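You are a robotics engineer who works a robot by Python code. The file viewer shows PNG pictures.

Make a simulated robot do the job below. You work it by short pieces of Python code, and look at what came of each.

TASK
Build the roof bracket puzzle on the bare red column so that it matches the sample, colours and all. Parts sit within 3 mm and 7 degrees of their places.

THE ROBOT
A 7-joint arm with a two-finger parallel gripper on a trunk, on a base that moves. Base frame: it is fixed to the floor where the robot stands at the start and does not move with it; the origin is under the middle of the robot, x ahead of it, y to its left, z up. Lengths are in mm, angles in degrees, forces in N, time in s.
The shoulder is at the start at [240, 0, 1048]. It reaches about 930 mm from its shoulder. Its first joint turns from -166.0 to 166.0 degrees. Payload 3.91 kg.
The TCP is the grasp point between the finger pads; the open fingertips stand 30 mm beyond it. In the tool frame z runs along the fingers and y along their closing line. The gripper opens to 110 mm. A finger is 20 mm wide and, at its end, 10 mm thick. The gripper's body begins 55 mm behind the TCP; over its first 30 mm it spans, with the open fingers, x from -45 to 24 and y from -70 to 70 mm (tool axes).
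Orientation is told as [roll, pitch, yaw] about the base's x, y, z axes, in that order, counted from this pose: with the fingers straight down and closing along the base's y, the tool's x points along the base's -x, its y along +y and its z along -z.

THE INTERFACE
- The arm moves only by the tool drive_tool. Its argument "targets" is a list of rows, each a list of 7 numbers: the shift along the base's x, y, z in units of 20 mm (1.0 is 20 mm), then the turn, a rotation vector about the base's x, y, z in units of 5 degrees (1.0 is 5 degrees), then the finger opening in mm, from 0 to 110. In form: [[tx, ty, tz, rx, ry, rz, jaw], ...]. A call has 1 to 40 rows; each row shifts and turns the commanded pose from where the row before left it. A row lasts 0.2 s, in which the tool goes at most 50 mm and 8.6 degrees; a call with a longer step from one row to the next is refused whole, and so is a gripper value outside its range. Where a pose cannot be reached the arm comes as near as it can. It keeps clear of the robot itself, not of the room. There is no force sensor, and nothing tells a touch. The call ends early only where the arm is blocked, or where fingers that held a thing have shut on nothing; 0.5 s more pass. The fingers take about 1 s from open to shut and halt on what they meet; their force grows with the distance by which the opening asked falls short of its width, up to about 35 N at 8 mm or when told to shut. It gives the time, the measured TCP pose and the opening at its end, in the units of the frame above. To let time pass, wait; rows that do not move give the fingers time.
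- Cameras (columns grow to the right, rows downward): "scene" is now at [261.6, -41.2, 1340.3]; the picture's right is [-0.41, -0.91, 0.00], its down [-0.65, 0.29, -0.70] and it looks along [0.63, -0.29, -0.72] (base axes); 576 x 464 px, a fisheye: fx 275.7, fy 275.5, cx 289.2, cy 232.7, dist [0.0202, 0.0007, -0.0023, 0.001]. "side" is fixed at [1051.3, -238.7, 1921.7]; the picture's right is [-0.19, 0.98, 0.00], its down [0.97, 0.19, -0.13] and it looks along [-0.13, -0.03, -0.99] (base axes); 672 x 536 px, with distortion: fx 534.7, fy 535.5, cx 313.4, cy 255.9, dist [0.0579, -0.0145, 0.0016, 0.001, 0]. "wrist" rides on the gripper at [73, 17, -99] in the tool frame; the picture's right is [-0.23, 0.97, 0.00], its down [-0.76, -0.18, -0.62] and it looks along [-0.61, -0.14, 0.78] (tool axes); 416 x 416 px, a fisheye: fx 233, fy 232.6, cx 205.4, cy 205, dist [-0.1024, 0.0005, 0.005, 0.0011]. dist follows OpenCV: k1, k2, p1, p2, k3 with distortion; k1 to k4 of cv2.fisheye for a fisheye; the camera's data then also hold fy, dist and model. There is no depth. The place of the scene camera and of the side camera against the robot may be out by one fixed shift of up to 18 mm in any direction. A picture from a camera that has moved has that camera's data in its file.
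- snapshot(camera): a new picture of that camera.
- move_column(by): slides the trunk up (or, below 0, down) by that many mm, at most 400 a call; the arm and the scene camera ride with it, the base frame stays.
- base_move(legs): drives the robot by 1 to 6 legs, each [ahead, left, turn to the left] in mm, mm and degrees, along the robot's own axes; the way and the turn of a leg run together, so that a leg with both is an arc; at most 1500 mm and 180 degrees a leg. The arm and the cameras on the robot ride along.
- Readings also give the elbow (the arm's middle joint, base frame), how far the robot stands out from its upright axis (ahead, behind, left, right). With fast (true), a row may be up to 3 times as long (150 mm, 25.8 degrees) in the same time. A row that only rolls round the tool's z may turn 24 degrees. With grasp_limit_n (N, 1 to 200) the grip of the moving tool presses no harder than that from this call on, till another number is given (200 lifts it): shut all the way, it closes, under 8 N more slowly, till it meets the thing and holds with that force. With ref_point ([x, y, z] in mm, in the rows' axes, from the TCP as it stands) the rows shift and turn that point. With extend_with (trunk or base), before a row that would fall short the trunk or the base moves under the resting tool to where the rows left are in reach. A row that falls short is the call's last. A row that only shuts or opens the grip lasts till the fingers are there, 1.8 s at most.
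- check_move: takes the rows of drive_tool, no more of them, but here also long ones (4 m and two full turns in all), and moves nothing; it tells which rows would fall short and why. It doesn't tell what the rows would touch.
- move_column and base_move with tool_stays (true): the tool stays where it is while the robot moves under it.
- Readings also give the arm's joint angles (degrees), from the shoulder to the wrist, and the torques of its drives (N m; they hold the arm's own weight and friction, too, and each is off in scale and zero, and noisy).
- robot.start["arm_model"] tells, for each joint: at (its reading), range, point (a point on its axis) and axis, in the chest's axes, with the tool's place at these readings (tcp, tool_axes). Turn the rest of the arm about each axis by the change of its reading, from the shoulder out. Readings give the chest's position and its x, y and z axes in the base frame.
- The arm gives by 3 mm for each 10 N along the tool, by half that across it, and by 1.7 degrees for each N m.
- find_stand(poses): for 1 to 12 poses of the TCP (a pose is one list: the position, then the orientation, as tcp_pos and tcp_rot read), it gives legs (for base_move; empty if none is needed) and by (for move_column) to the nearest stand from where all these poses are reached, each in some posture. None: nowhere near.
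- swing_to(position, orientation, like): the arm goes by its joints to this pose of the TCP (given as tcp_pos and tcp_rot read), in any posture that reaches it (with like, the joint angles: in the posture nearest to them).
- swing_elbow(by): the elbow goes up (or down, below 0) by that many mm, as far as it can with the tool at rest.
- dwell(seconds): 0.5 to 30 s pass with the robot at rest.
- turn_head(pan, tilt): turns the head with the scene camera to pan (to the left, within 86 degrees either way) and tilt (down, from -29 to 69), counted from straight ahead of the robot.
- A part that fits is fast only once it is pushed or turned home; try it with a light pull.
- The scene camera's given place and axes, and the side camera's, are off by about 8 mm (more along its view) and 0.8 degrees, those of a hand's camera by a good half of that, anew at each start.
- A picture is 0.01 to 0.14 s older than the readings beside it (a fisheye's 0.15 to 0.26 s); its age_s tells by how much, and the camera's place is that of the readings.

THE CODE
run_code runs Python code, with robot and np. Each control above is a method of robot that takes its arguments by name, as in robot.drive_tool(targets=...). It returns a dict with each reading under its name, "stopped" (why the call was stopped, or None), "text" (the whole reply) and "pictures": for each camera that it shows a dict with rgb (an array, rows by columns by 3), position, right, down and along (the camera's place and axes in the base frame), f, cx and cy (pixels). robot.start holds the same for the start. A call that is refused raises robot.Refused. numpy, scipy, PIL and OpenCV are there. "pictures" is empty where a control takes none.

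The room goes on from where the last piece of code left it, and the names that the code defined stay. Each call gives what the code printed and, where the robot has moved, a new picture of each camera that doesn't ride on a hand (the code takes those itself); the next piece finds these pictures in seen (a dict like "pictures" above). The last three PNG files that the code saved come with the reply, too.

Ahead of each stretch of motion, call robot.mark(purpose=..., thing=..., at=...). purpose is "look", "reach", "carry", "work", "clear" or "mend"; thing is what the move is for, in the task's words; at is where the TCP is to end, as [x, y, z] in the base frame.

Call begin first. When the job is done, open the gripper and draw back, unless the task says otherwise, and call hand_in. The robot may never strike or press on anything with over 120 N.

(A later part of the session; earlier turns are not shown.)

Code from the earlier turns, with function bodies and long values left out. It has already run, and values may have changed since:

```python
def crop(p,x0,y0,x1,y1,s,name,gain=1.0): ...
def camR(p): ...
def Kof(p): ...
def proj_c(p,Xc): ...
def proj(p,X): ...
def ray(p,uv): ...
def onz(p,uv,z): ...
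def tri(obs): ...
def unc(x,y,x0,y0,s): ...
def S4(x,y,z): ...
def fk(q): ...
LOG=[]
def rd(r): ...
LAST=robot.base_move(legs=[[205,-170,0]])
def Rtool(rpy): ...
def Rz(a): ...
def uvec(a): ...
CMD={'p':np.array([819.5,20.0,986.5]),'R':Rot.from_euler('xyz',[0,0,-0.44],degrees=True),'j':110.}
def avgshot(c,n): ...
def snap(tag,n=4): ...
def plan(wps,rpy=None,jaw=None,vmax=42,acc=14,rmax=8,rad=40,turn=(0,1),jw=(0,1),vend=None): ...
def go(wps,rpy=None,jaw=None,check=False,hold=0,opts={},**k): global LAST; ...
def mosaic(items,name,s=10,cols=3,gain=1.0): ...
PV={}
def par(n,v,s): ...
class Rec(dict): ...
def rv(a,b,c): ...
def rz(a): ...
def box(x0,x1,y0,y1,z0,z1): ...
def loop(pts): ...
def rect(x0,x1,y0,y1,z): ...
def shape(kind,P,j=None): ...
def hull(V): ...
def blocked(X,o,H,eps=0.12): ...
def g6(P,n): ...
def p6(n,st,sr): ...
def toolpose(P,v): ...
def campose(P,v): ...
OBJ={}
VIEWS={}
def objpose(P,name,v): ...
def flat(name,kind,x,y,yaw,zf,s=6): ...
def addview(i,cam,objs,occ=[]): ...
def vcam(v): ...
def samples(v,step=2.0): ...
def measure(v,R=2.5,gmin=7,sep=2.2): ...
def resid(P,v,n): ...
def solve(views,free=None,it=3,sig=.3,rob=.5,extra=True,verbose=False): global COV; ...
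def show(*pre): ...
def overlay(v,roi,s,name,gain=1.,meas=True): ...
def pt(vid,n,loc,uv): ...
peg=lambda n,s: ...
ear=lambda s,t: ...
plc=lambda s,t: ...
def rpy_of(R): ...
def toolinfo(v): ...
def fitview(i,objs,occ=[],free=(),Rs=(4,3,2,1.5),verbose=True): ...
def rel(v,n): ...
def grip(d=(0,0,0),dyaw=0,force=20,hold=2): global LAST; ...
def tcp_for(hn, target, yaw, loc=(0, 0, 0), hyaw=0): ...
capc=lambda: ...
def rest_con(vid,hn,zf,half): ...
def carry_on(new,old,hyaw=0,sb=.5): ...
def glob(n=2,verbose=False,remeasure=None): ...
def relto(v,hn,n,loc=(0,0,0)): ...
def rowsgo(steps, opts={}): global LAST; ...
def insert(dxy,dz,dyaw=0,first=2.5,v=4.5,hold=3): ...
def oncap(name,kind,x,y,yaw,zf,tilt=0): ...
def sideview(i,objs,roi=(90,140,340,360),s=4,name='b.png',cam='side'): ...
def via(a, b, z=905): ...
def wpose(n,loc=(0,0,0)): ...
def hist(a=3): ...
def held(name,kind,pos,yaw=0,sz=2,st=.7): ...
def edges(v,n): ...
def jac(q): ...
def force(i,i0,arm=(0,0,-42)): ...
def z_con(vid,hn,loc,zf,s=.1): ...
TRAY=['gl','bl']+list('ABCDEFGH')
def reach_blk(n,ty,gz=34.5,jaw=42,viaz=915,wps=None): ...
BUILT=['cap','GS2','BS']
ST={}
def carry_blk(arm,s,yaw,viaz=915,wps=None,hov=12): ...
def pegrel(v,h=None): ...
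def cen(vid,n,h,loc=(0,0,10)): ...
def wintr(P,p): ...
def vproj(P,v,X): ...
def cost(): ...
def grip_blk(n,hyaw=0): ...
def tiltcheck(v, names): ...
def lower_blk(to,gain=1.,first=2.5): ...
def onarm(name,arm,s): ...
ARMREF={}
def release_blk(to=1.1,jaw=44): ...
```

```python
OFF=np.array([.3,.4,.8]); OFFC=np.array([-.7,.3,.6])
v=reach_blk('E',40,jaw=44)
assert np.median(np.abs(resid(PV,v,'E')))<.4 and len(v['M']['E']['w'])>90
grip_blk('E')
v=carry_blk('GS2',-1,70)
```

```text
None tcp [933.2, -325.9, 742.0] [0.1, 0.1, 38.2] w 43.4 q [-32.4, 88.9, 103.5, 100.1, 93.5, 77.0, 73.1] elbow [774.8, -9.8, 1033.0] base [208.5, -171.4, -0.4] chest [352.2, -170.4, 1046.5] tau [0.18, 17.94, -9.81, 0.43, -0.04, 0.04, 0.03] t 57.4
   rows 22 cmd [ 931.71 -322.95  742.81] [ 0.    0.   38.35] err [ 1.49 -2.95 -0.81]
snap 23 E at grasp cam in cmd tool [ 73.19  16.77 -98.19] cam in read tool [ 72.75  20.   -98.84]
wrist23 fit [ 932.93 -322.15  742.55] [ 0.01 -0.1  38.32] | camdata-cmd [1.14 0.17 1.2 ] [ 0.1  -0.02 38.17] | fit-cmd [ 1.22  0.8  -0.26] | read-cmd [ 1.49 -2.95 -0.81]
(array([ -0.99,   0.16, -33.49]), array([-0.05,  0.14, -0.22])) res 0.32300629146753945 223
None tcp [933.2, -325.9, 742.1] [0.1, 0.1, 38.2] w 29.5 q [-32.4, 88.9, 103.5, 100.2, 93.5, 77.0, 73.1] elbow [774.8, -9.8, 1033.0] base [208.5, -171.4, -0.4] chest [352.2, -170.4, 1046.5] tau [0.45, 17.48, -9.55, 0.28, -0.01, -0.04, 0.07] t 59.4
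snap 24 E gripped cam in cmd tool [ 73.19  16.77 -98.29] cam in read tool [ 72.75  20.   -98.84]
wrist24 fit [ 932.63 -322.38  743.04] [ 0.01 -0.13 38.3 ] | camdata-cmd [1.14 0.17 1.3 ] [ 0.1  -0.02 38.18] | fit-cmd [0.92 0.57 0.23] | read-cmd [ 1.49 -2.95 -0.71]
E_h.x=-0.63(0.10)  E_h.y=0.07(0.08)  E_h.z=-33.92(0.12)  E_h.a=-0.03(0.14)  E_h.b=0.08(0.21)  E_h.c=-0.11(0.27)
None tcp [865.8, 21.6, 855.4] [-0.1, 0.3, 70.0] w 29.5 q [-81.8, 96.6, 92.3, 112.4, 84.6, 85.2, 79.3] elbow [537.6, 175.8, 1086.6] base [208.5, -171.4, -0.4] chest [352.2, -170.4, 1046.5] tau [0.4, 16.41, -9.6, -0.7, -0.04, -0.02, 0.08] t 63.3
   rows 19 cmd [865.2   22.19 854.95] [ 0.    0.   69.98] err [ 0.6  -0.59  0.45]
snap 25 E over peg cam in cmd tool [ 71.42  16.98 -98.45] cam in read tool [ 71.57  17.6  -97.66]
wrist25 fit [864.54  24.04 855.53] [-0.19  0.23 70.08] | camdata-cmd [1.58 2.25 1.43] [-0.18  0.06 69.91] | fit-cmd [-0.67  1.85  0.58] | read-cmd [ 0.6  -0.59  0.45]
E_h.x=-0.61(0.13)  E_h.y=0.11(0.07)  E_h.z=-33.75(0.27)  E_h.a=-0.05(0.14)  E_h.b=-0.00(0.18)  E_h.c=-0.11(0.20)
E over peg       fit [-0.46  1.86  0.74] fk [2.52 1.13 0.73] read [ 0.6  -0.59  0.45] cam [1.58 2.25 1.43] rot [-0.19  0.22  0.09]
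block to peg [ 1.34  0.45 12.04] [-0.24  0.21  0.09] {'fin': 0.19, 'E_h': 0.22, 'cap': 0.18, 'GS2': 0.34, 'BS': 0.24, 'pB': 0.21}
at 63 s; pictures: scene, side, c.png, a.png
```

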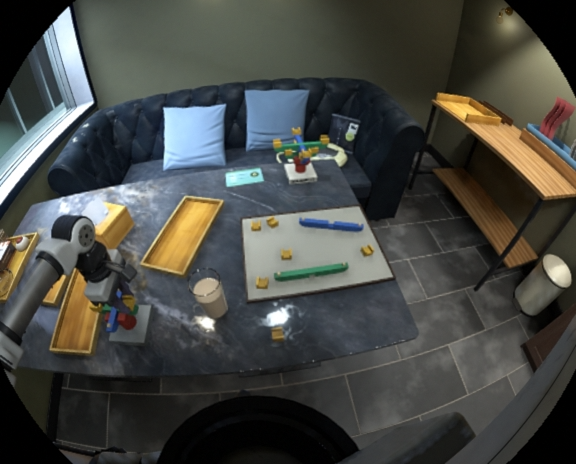

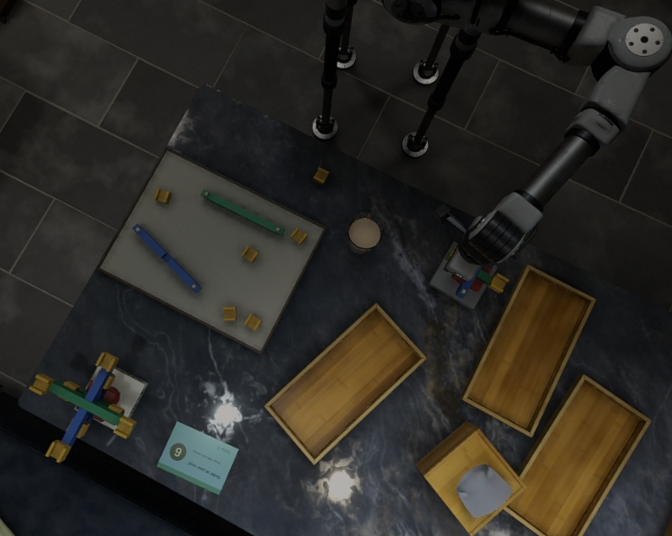

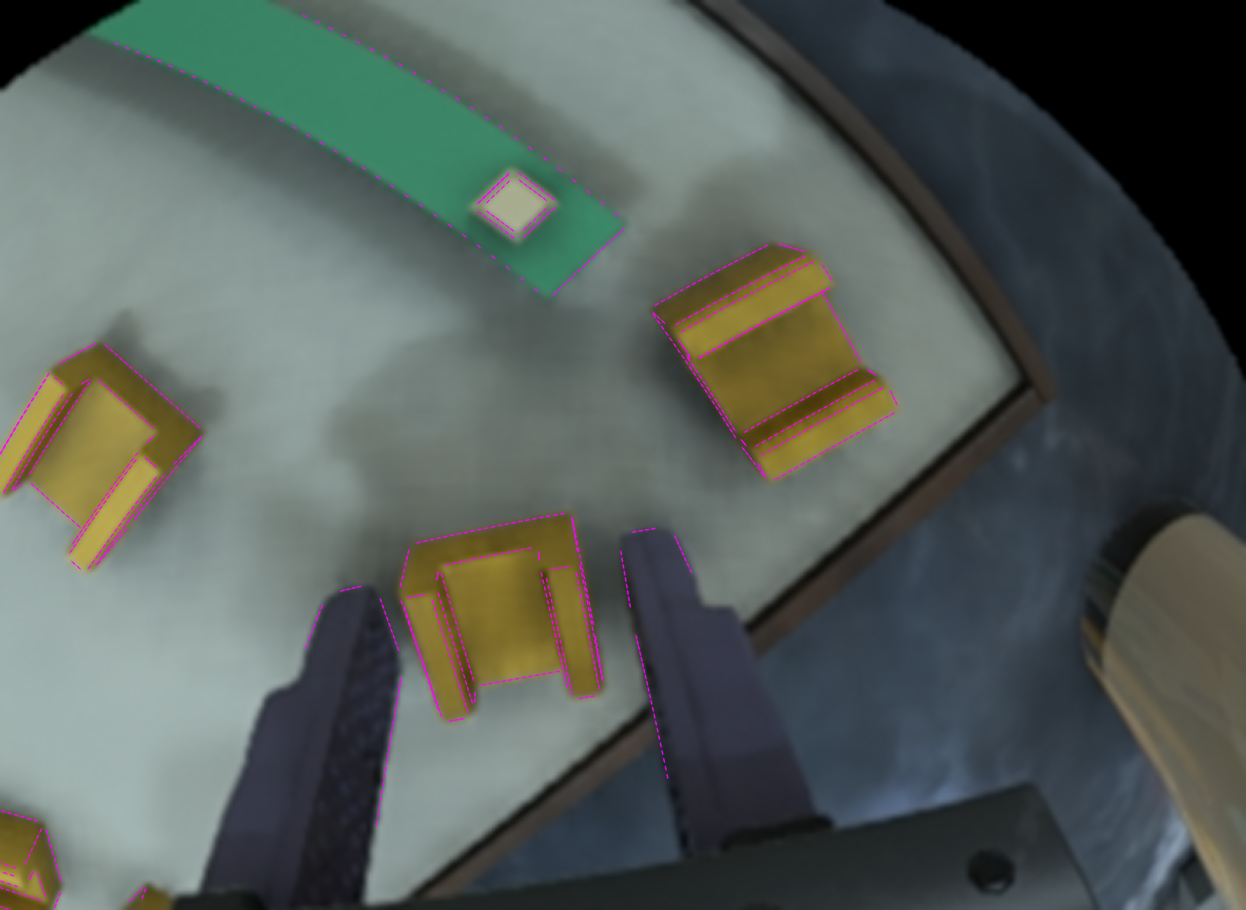

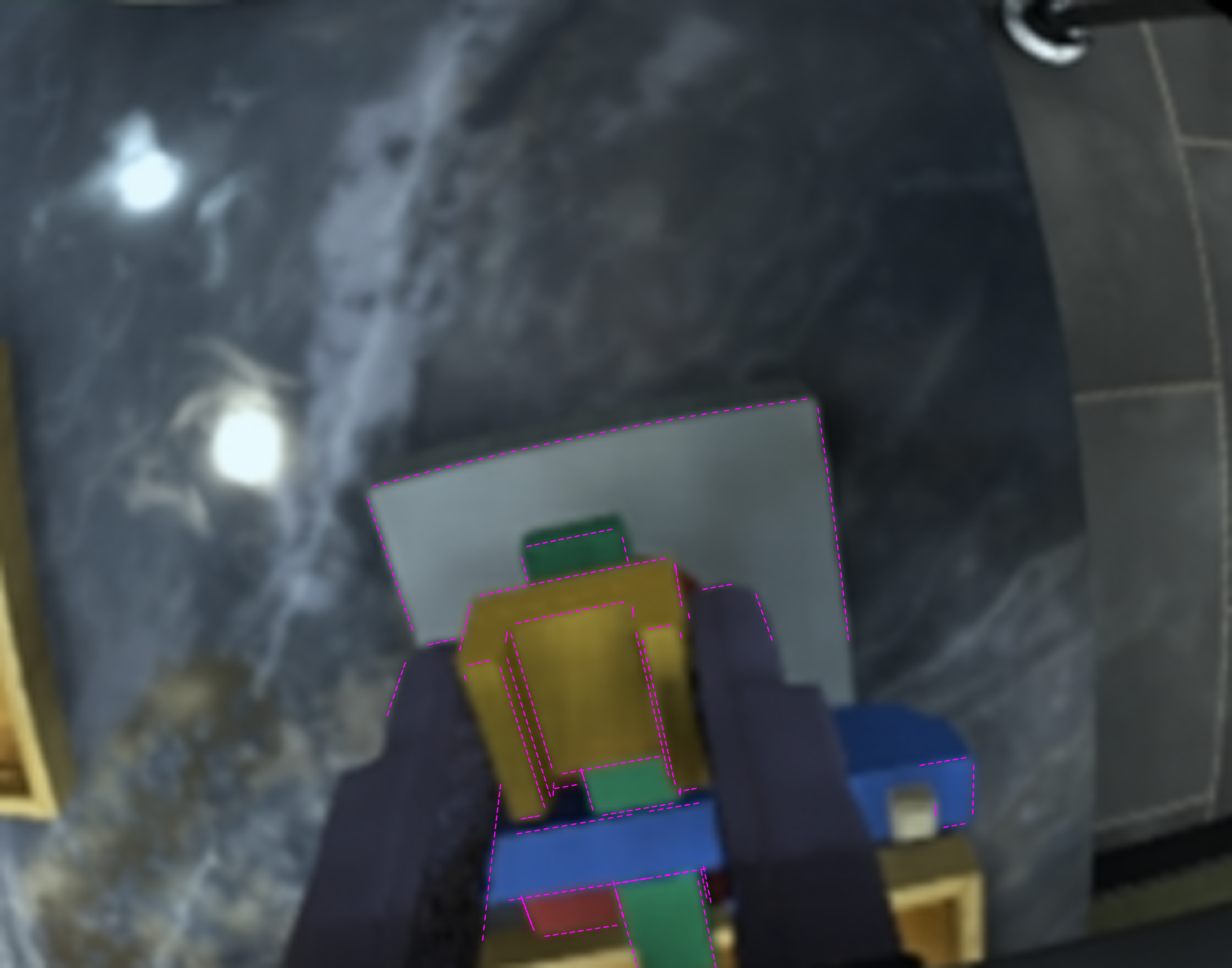

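```python
v=lower_blk(4.3,gain=.9)
```

```text
None tcp [866.5, 21.6, 846.9] [-0.1, 0.2, 70.0] w 29.5 q [-81.6, 96.1, 93.2, 112.7, 85.6, 84.6, 78.9] elbow [538.2, 178.8, 1083.6] base [208.5, -171.4, -0.4] chest [352.3, -170.3, 1046.5] tau [0.8, 15.76, -9.52, -0.02, -0.43, -0.1, 0.08] t 64.8
   cmd [865.17  20.92 847.21] 69.97901561219243 err [ 1.33  0.68 -0.31]
snap 26 E lowered cam in cmd tool [ 74.16  17.11 -97.09] cam in read tool [ 75.59  17.99 -97.17]
wrist26 fit [864.41  22.11 847.9 ] [-0.39 -0.01 70.07] | camdata-cmd [ 0.56 -0.12  0.2 ] [-0.23 -0.02 69.99] | fit-cmd [-0.76  1.19  0.7 ] | read-cmd [ 1.33  0.68 -0.31]
  moved? GS2 [-3.5   0.8   3.14 -1.61 -2.81  0.33]
block to peg [-0.47 -0.02  4.25] [-0.44 -0.02  0.09] {'fin': 0.24, 'E_h': 0.18, 'cap': 0.14, 'GS2': 0.18, 'BS': 0.33}
force [0.01 1.66 0.38]
at 65 s; pictures: scene, side, a.png
```

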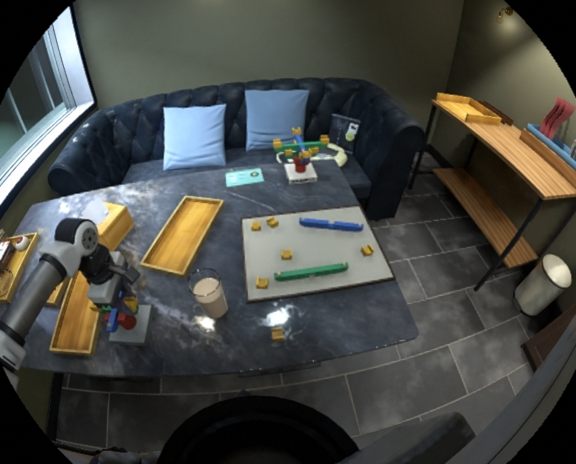

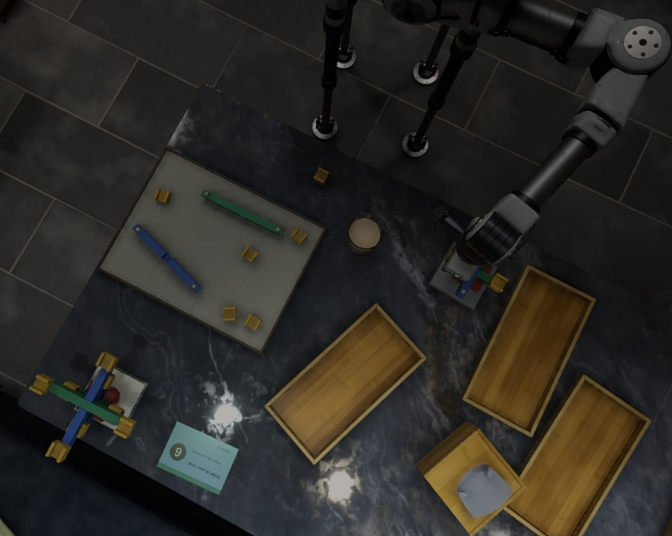

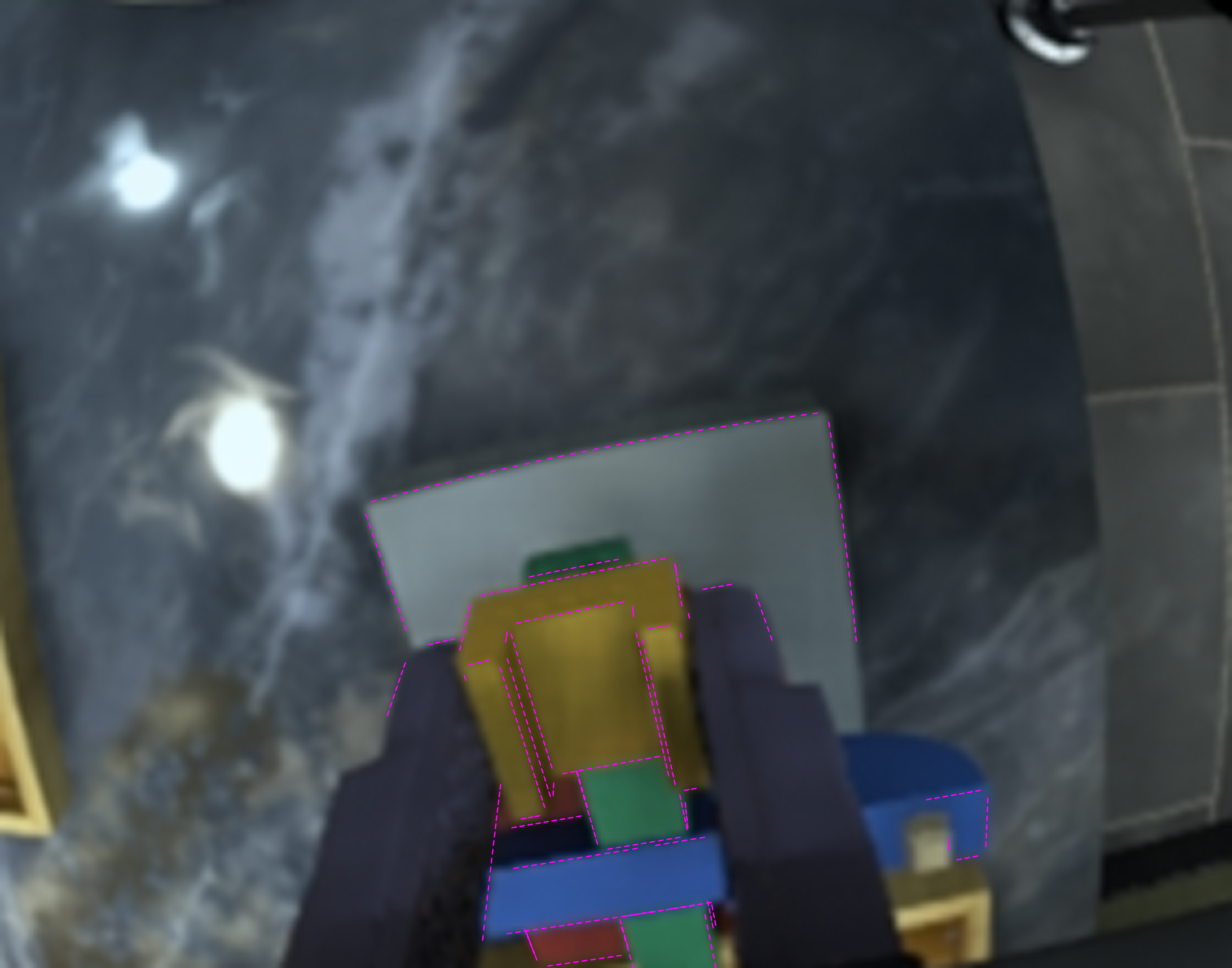

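```python
def resids(v): return {n:round(float(np.median(np.abs(resid(PV,v,n)))),2) for n in v['M']}
def release_blk(to=1.1,jaw=44,dcap=(0,0)):
    dz=max(0,ST['r'][2]-to); assert dz<4.5
    d=rz(PV['cap.c'])@[dcap[0],dcap[1],0]
    if dz>.6: rowsgo([(d[0],d[1],-dz*.5,0,0),(0,0,-dz*.5,0,0)])
    robot.mark(purpose='clear',thing='yellow block of the puzzle',at=list(CMD['p']))
    rowsgo([(0,0,0,0,jaw)])
    e=snap(ST['n']+' released',6); i=len(LOG)-1; n='p'+ST['n']; onarm(n,ST['arm'],ST['s']); BUILT.append(n)
    v=fitview(i,['fin']+BUILT,free=[n+'.'],verbose=False); show(n+'.'); print(resids(v)); ST['out']=tiltcheck(v,[n])[n]
    overlay(v,(70,30,350,250),4.4,'b.png',meas=False)
    return v
v=release_blk(dcap=(0,.6))
```

```text
None tcp [865.9, 21.5, 844.9] [-0.1, 0.3, 70.0] w 29.5 q [-81.6, 95.9, 93.4, 112.6, 85.7, 84.4, 79.0] elbow [538.5, 176.2, 1081.2] base [208.5, -171.4, -0.4] chest [352.2, -170.4, 1046.5] tau [0.68, 15.26, -9.29, -0.42, -0.08, -0.16, 0.04] t 65.5
   cmd [865.37  21.49 844.05] 69.97901561219243 err [0.53 0.01 0.85]
None tcp [865.9, 21.4, 844.9] [-0.1, 0.3, 70.0] w 44.8 q [-81.5, 95.9, 93.4, 112.6, 85.7, 84.4, 79.0] elbow [538.5, 176.2, 1081.2] base [208.5, -171.4, -0.4] chest [352.2, -170.4, 1046.5] tau [0.35, 15.64, -9.46, -0.61, -0.03, -0.01, 0.08] t 66.2
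   cmd [865.37  21.49 844.05] 69.97901561219243 err [ 0.53 -0.09  0.85]
snap 27 E released cam in cmd tool [ 74.41  17.88 -99.65] cam in read tool [ 75.01  18.26 -98.44]
wrist27 fit [864.76  22.66 845.34] [-0.35  0.22 70.  ] | camdata-cmd [-0.26 -0.13  2.71] [-0.22  0.   69.97] | fit-cmd [-0.61  1.17  1.29] | read-cmd [ 0.53 -0.09  0.85]
pE.x=0.35(0.12)  pE.y=0.00(0.11)  pE.c=0.42(0.25)
{'fin': 0.74, 'cap': 0.16, 'GS2': 0.21, 'BS': 0.26, 'pE': 0.19}
  moved? pE [-0.17  0.3   0.42  0.81 -0.22  0.33]
at 66 s; pictures: scene, side, b.png
```

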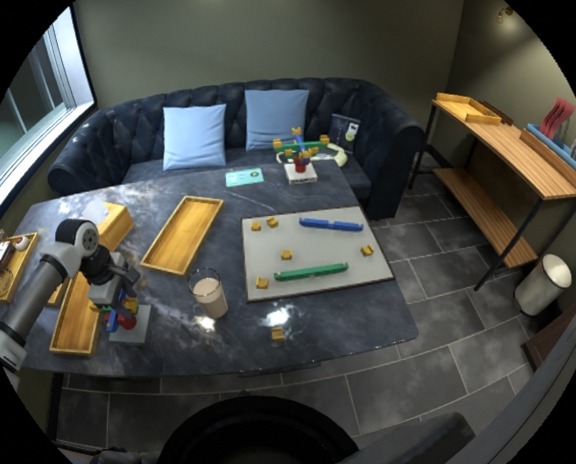

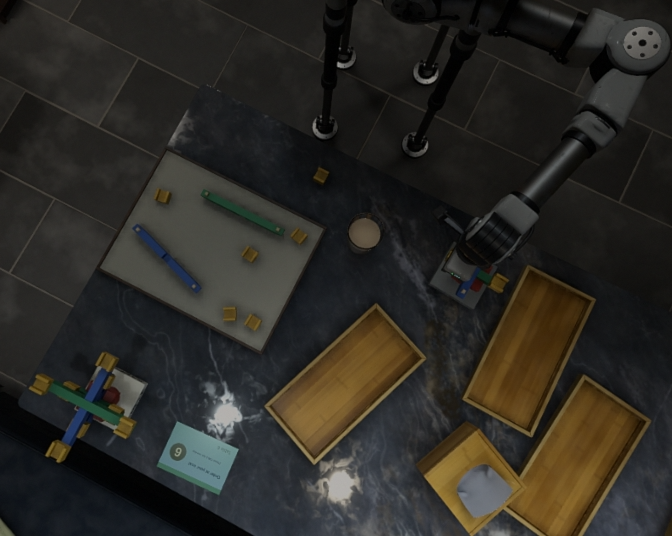

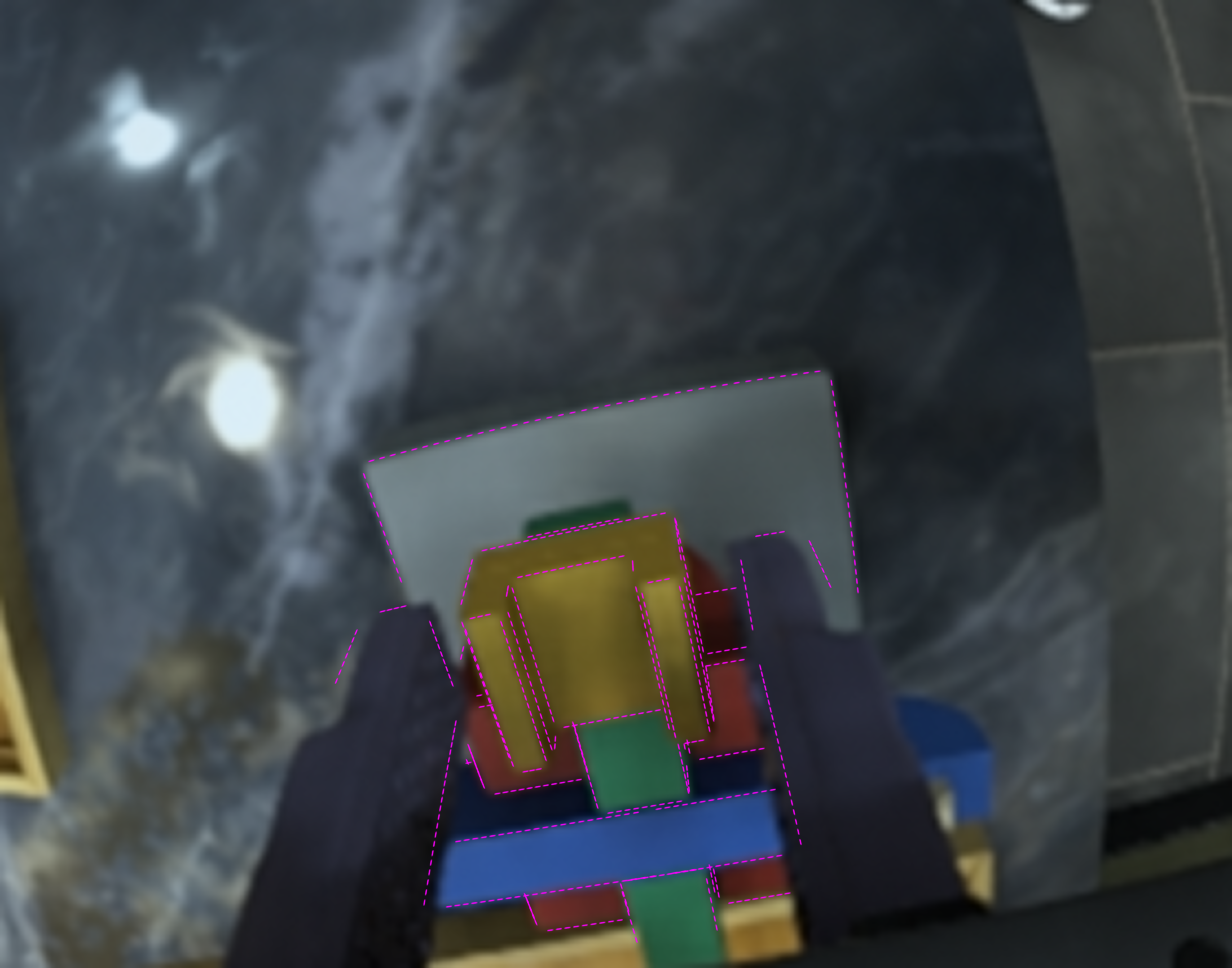

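```python
for u in VIEWS.values():
    if u['cam']=='wrist' and 'released' in LOG[u['i']]['tag'] and 'fin' in u['objs']: u['objs'].remove('fin'); u['M'].pop('fin',None)
def release_blk(to=1.1,jaw=44,dcap=(0,0)):
    dz=max(0,ST['r'][2]-to); assert dz<4.5
    d=rz(PV['cap.c'])@[dcap[0],dcap[1],0]
    if dz>.6: rowsgo([(d[0],d[1],-dz*.5,0,0),(0,0,-dz*.5,0,0)])
    robot.mark(purpose='clear',thing='yellow block of the puzzle',at=list(CMD['p']))
    rowsgo([(0,0,0,0,jaw)])
    e=snap(ST['n']+' released',6); i=len(LOG)-1; n='p'+ST['n']; onarm(n,ST['arm'],ST['s']); BUILT.append(n)
    v=fitview(i,BUILT,free=[n+'.'],verbose=False); show(n+'.'); print(resids(v)); ST['out']=tiltcheck(v,[n])[n]
    overlay(v,(70,30,350,250),4.4,'b.png',meas=False)
    return v
def lower_blk(to,gain=.85,first=2.5):
    r=ST['r']; c,a=wpose(ST['arm']); d=-(rz(a)@[r[0],r[1],0])*gain
    assert np.linalg.norm(d)<4
    insert(d,r[2]-to,-ST['a'][2]*gain if abs(ST['a'][2])>.4 else 0,first=first,v=3.2)
    e=snap(ST['n']+' lowered',6); i=len(LOG)-1
    v=fitview(i,['fin',ST['h']]+BUILT,verbose=False)
    pegrel(v); ST['F']=force(i,ST['i0'],(0,0,-33)); print('force',ST['F'])
    overlay(v,(70,30,350,250),4.4,'b.png',meas=False); VIEWS.pop(v['id']); return v
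OFF=np.array([.6,.5,.4]); OFFC=np.array([-.6,.9,.6])
v=reach_blk('C',153,jaw=44)
assert np.median(np.abs(resid(PV,v,'C')))<.4 and len(v['M']['C']['w'])>90
grip_blk('C')
v=carry_blk('BS',-1,160)
```

```text
None tcp [930.3, -406.7, 742.8] [-0.2, 0.0, 157.2] w 44.8 q [-18.8, 94.9, 109.4, 93.6, 86.1, 70.5, -51.0] elbow [802.5, -87.4, 1065.2] base [208.5, -171.4, -0.4] chest [349.5, -171.8, 1047.7] tau [0.24, 19.1, -9.43, -0.47, 0.01, -0.04, 0.07] t 70.9
   rows 23 cmd [ 929.71 -405.62  743.59] [  0.     0.   157.19] err [ 0.59 -1.08 -0.79]
snap 28 C at grasp cam in cmd tool [ 73.75  18.54 -96.71] cam in read tool [ 72.78  17.45 -97.56]
wrist28 fit [ 930.28 -405.36  743.49] [ -0.17  -0.18 157.19] | camdata-cmd [-1.03 -0.71 -0.08] [ -0.03  -0.15 157.08] | fit-cmd [ 0.57  0.26 -0.1 ] | read-cmd [ 0.59 -1.08 -0.79]
(array([  0.06,  -0.17, -34.03]), array([ -0.19,  -0.12, 179.59])) res 0.19063185597874865 223
None tcp [930.3, -406.6, 742.8] [-0.2, 0.0, 157.2] w 29.7 q [-18.8, 94.9, 109.4, 93.6, 86.1, 70.5, -51.0] elbow [802.5, -87.4, 1065.2] base [208.5, -171.4, -0.4] chest [349.5, -171.8, 1047.7] tau [0.34, 18.58, -9.25, -0.76, 0.0, -0.07, 0.08] t 72.9
snap 29 C gripped cam in cmd tool [ 73.71  18.45 -96.81] cam in read tool [ 72.78  17.45 -97.66]
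wrist29 fit [ 930.13 -405.29  743.69] [ -0.19  -0.08 157.16] | camdata-cmd [-1.03 -0.61  0.02] [ -0.04  -0.15 157.09] | fit-cmd [0.42 0.33 0.11] | read-cmd [ 0.59 -0.98 -0.79]
C_h.x=0.07(0.09)  C_h.y=0.12(0.08)  C_h.z=-34.21(0.12)  C_h.a=0.03(0.14)  C_h.b=0.01(0.19)  C_h.c=-0.18(0.25)
None tcp [836.0, 85.2, 855.2] [-0.1, -0.1, 160.2] w 29.7 q [-89.3, 102.3, 96.6, 111.4, 80.9, 79.6, -1.2] elbow [493.5, 180.8, 1120.9] base [208.5, -171.4, -0.4] chest [350.4, -170.6, 1049.1] tau [0.3, 16.2, -9.47, -1.3, -0.02, -0.03, 0.06] t 77.6
   rows 23 cmd [835.19  85.89 855.5 ] [  0.    0.  160.1] err [ 0.81 -0.69 -0.3 ]
snap 30 C over peg cam in cmd tool [ 73.27  18.77 -96.7 ] cam in read tool [ 72.08  18.35 -97.16]
wrist30 fit [834.67  87.1  855.76] [ -0.    -0.13 160.06] | camdata-cmd [-1.71 -0.88  0.  ] [ -0.12  -0.2  160.21] | fit-cmd [-0.52  1.21  0.26] | read-cmd [ 0.81 -0.69 -0.3 ]
C_h.x=-0.12(0.13)  C_h.y=0.13(0.06)  C_h.z=-33.82(0.27)  C_h.a=0.02(0.14)  C_h.b=0.01(0.18)  C_h.c=-0.27(0.20)
C over peg       fit [-0.76  0.75  0.57] fk [0.95 0.43 1.29] read [ 0.81 -0.69 -0.3 ] cam [-1.71 -0.88  0.  ] rot [-0.06 -0.15 -0.02]
block to peg [-0.06  0.16 12.06] [-0.04 -0.15 -0.1 ] {'fin': 0.26, 'C_h': 0.3, 'cap': 0.21, 'GS2': 0.19, 'BS': 0.15, 'pB': 0.21, 'pE': 0.29}
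at 78 s; pictures: scene, side, c.png, a.png
```

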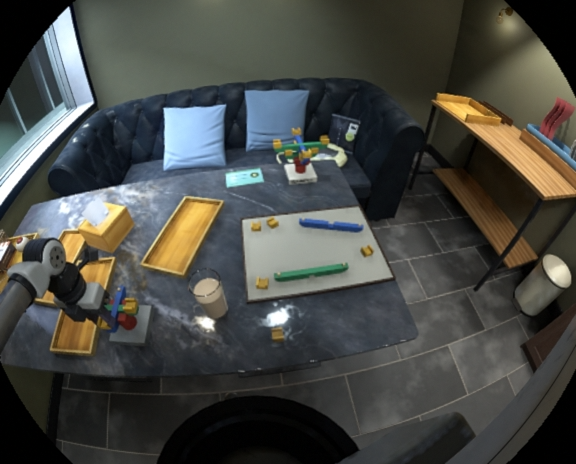

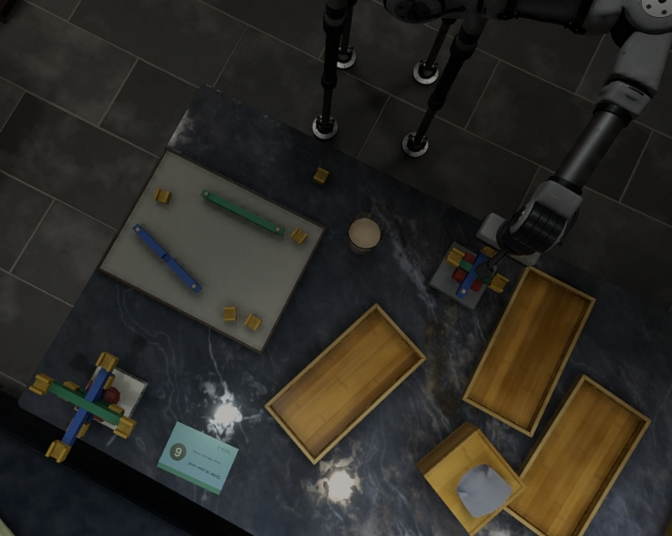

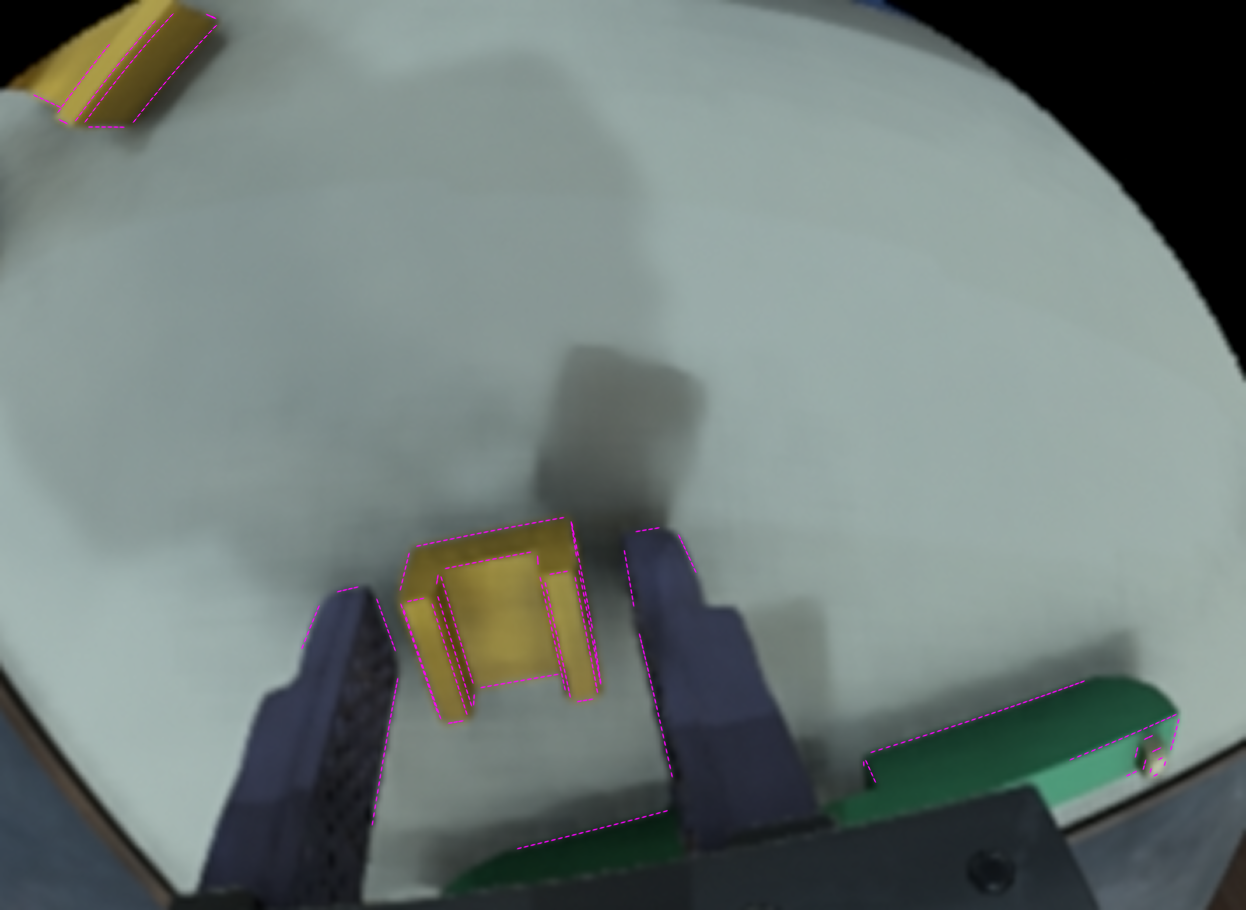

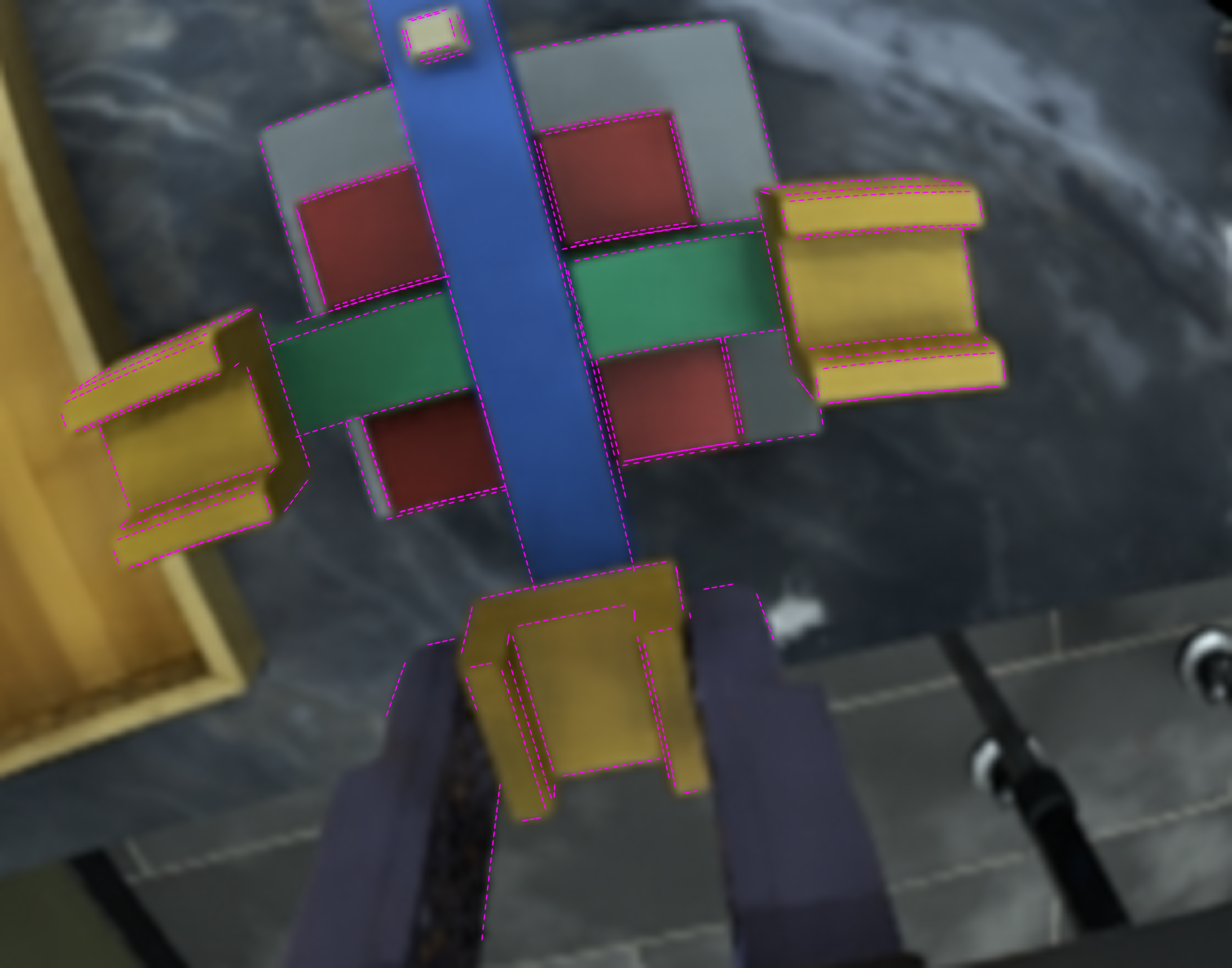

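```python
def seat_blk():
    v=lower_blk(3.8); rs=resids(v)
    assert np.abs(ST['r'][:2]).max()<.9 and ST['r'][2]<5.2 and abs(ST['F'][2])<2 and rs[ST['arm']]<.45 and rs[ST['h']]<.45 and rs.get('cap',0)<.45
    F=ST['F'][:2]; dc=np.where(np.abs(F)>.8,np.clip(F*.3,-.7,.7),0)
    return release_blk(dcap=dc)
v=seat_blk()
```

```text
None tcp [836.9, 86.1, 848.0] [-0.1, -0.1, 160.2] w 29.7 q [-89.1, 101.8, 97.5, 111.5, 81.7, 79.0, -1.4] elbow [492.9, 181.9, 1120.5] base [208.5, -171.4, -0.4] chest [350.4, -170.6, 1049.1] tau [0.31, 16.45, -9.37, -1.16, -0.04, -0.04, 0.07] t 79.1
   cmd [835.19  85.74 847.24] 160.10054156499254 err [1.71 0.36 0.76]
snap 31 C lowered cam in cmd tool [ 73.2   16.51 -97.66] cam in read tool [ 71.52  17.39 -97.06]
wrist31 fit [834.4   86.27 848.07] [ -0.08  -0.03 159.95] | camdata-cmd [-0.97  1.09  0.86] [ -0.    -0.15 160.17] | fit-cmd [-0.79  0.53  0.82] | read-cmd [1.71 0.36 0.76]
block to peg [ 0.11 -0.19  4.05] [-0.06 -0.03 -0.24] {'fin': 0.18, 'C_h': 0.27, 'cap': 0.21, 'GS2': 0.15, 'BS': 0.19, 'pB': 0.23, 'pE': 0.24}
force [ 0.01  0.09 -0.04]
None tcp [836.5, 86.2, 844.6] [-0.1, -0.1, 160.2] w 29.7 q [-89.1, 101.5, 97.9, 111.5, 82.1, 78.7, -1.5] elbow [496.5, 179.5, 1113.7] base [208.5, -171.4, -0.4] chest [350.4, -170.6, 1049.1] tau [0.52, 15.88, -9.3, -1.08, 0.04, -0.12, 0.05] t 79.8
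   cmd [835.19  85.74 844.29] 160.10054156499254 err [1.31 0.46 0.31]
None tcp [836.5, 86.2, 844.6] [-0.1, -0.1, 160.2] w 43.6 q [-89.1, 101.5, 97.9, 111.5, 82.1, 78.7, -1.5] elbow [496.5, 179.5, 1113.7] base [208.5, -171.4, -0.4] chest [350.4, -170.6, 1049.1] tau [0.37, 15.98, -9.29, -1.22, -0.02, -0.06, 0.07] t 80.6
   cmd [835.19  85.74 844.29] 160.10054156499254 err [1.31 0.46 0.31]
snap 32 C released cam in cmd tool [ 72.52  16.97 -96.91] cam in read tool [ 71.24  17.8  -96.76]
wrist32 fit [834.3   86.38 844.39] [ -0.09  -0.   159.95] | camdata-cmd [-1.72  0.91  0.09] [ -0.08  -0.12 160.26] | fit-cmd [-0.9   0.64  0.1 ] | read-cmd [1.31 0.46 0.31]
pC.x=0.25(0.06)  pC.y=-0.20(0.06)  pC.c=0.04(0.21)
{'cap': 0.25, 'GS2': 0.2, 'BS': 0.16, 'pB': 0.25, 'pE': 0.23, 'pC': 0.17}
  moved? pC [-0.21 -0.03 -0.17 -0.33  0.42  0.26]
at 81 s; pictures: scene, side, b.png
```

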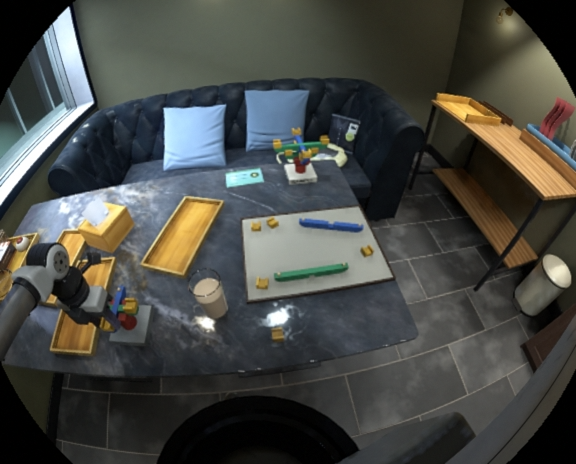

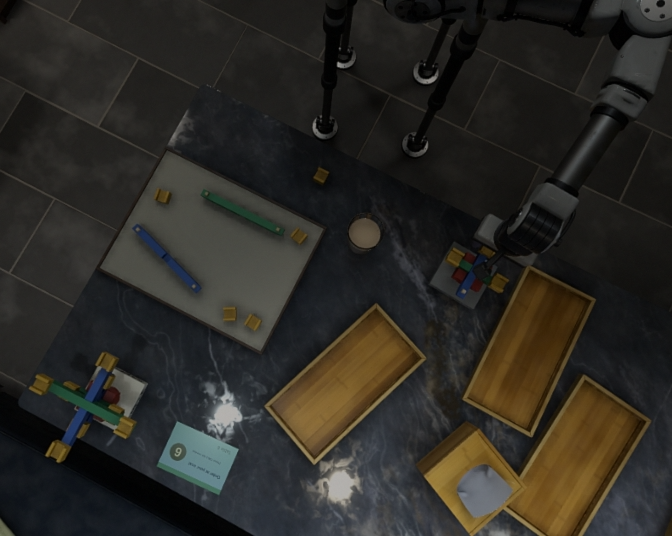

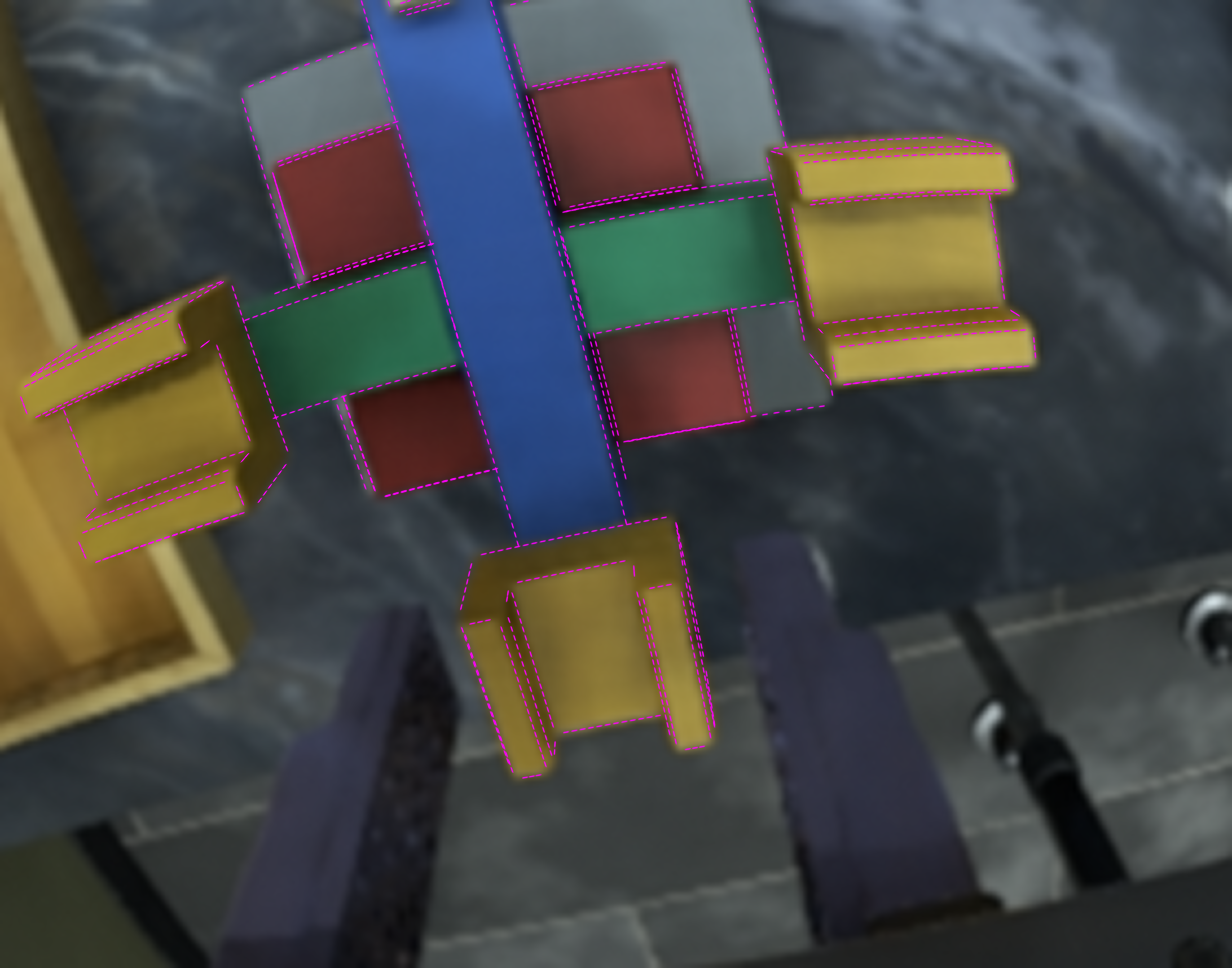

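```python
v=reach_blk('A',173,jaw=44)
assert np.median(np.abs(resid(PV,v,'A')))<.4 and len(v['M']['A']['w'])>90
grip_blk('A')
v=carry_blk('BS',1,160)
```

```text
None tcp [837.6, -628.6, 743.1] [0.0, -0.2, -179.8] w 43.6 q [13.3, 94.1, 111.0, 76.5, 80.5, 70.9, -88.1] elbow [792.8, -288.9, 1059.3] base [208.5, -171.4, -0.4] chest [350.4, -170.6, 1048.8] tau [0.2, 21.16, -8.7, -1.11, 0.05, -0.1, 0.04] t 86.3
   rows 28 cmd [ 837.96 -628.74  743.84] [   0.      0.   -179.71] err [-0.36  0.14 -0.74]
snap 33 A at grasp cam in cmd tool [ 73.86  16.34 -96.86] cam in read tool [ 73.9   16.36 -97.86]
wrist33 fit [ 837.88 -628.46  743.24] [  -0.25   -0.27 -179.73] | camdata-cmd [-0.87  1.4   0.35] [  -0.18   -0.33 -179.81] | fit-cmd [-0.08  0.28 -0.6 ] | read-cmd [-0.36  0.14 -0.74]
(array([ -0.83,  -0.33, -33.48]), array([ -0.23,  -0.31, 174.74])) res 0.2702690683960479 198
None tcp [837.7, -628.6, 743.2] [0.0, -0.2, -179.8] w 29.8 q [13.3, 94.1, 111.0, 76.5, 80.5, 70.9, -88.1] elbow [792.8, -288.9, 1059.3] base [208.5, -171.4, -0.4] chest [350.4, -170.6, 1048.8] tau [0.39, 20.82, -8.67, -1.38, 0.01, -0.02, 0.07] t 88.1
snap 34 A gripped cam in cmd tool [ 73.96  16.24 -96.96] cam in read tool [ 73.9   16.26 -97.86]
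wrist34 fit [ 837.38 -628.5   743.3 ] [  -0.23   -0.3  -179.73] | camdata-cmd [-0.76  1.49  0.43] [  -0.17   -0.32 -179.81] | fit-cmd [-0.58  0.24 -0.54] | read-cmd [-0.26  0.14 -0.64]
A_h.x=-0.87(0.11)  A_h.y=0.04(0.08)  A_h.z=-33.54(0.16)  A_h.a=0.01(0.15)  A_h.b=0.20(0.20)  A_h.c=0.23(0.26)
None tcp [929.0, 51.4, 856.2] [-0.2, 0.1, 159.7] w 29.8 q [-73.6, 101.6, 98.3, 97.6, 79.5, 80.3, -2.5] elbow [586.8, 157.0, 1115.6] base [208.5, -171.4, -0.4] chest [351.0, -171.1, 1047.1] tau [0.31, 18.24, -9.69, -1.43, -0.03, -0.04, 0.06] t 93.6
   rows 27 cmd [928.26  51.43 855.13] [  0.     0.   159.68] err [ 0.74 -0.03  1.07]
snap 35 A over peg cam in cmd tool [ 73.3   16.72 -99.07] cam in read tool [ 72.77  16.63 -97.93]
wrist35 fit [926.86  52.22 856.99] [  0.07   0.06 159.68] | camdata-cmd [-0.71  0.91  2.14] [ -0.02  -0.05 159.7 ] | fit-cmd [-1.4   0.79  1.86] | read-cmd [ 0.74 -0.03  1.07]
A_h.x=-1.04(0.13)  A_h.y=0.09(0.07)  A_h.z=-33.13(0.28)  A_h.a=0.04(0.14)  A_h.b=0.20(0.19)  A_h.c=0.15(0.21)
A over peg       fit [-1.39  0.78  1.83] fk [ 0.81 -0.36  0.73] read [ 0.74 -0.03  1.07] cam [-0.71  0.91  2.14] rot [0.05 0.02 0.03]
block to peg [-0.51 -0.49 13.41] [ 0.09  0.22 -0.08] {'fin': 0.25, 'A_h': 0.24, 'cap': 0.19, 'GS2': 0.29, 'BS': 0.29, 'pE': 0.14, 'pC': 0.11}
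at 94 s; pictures: scene, side, c.png, a.png
```

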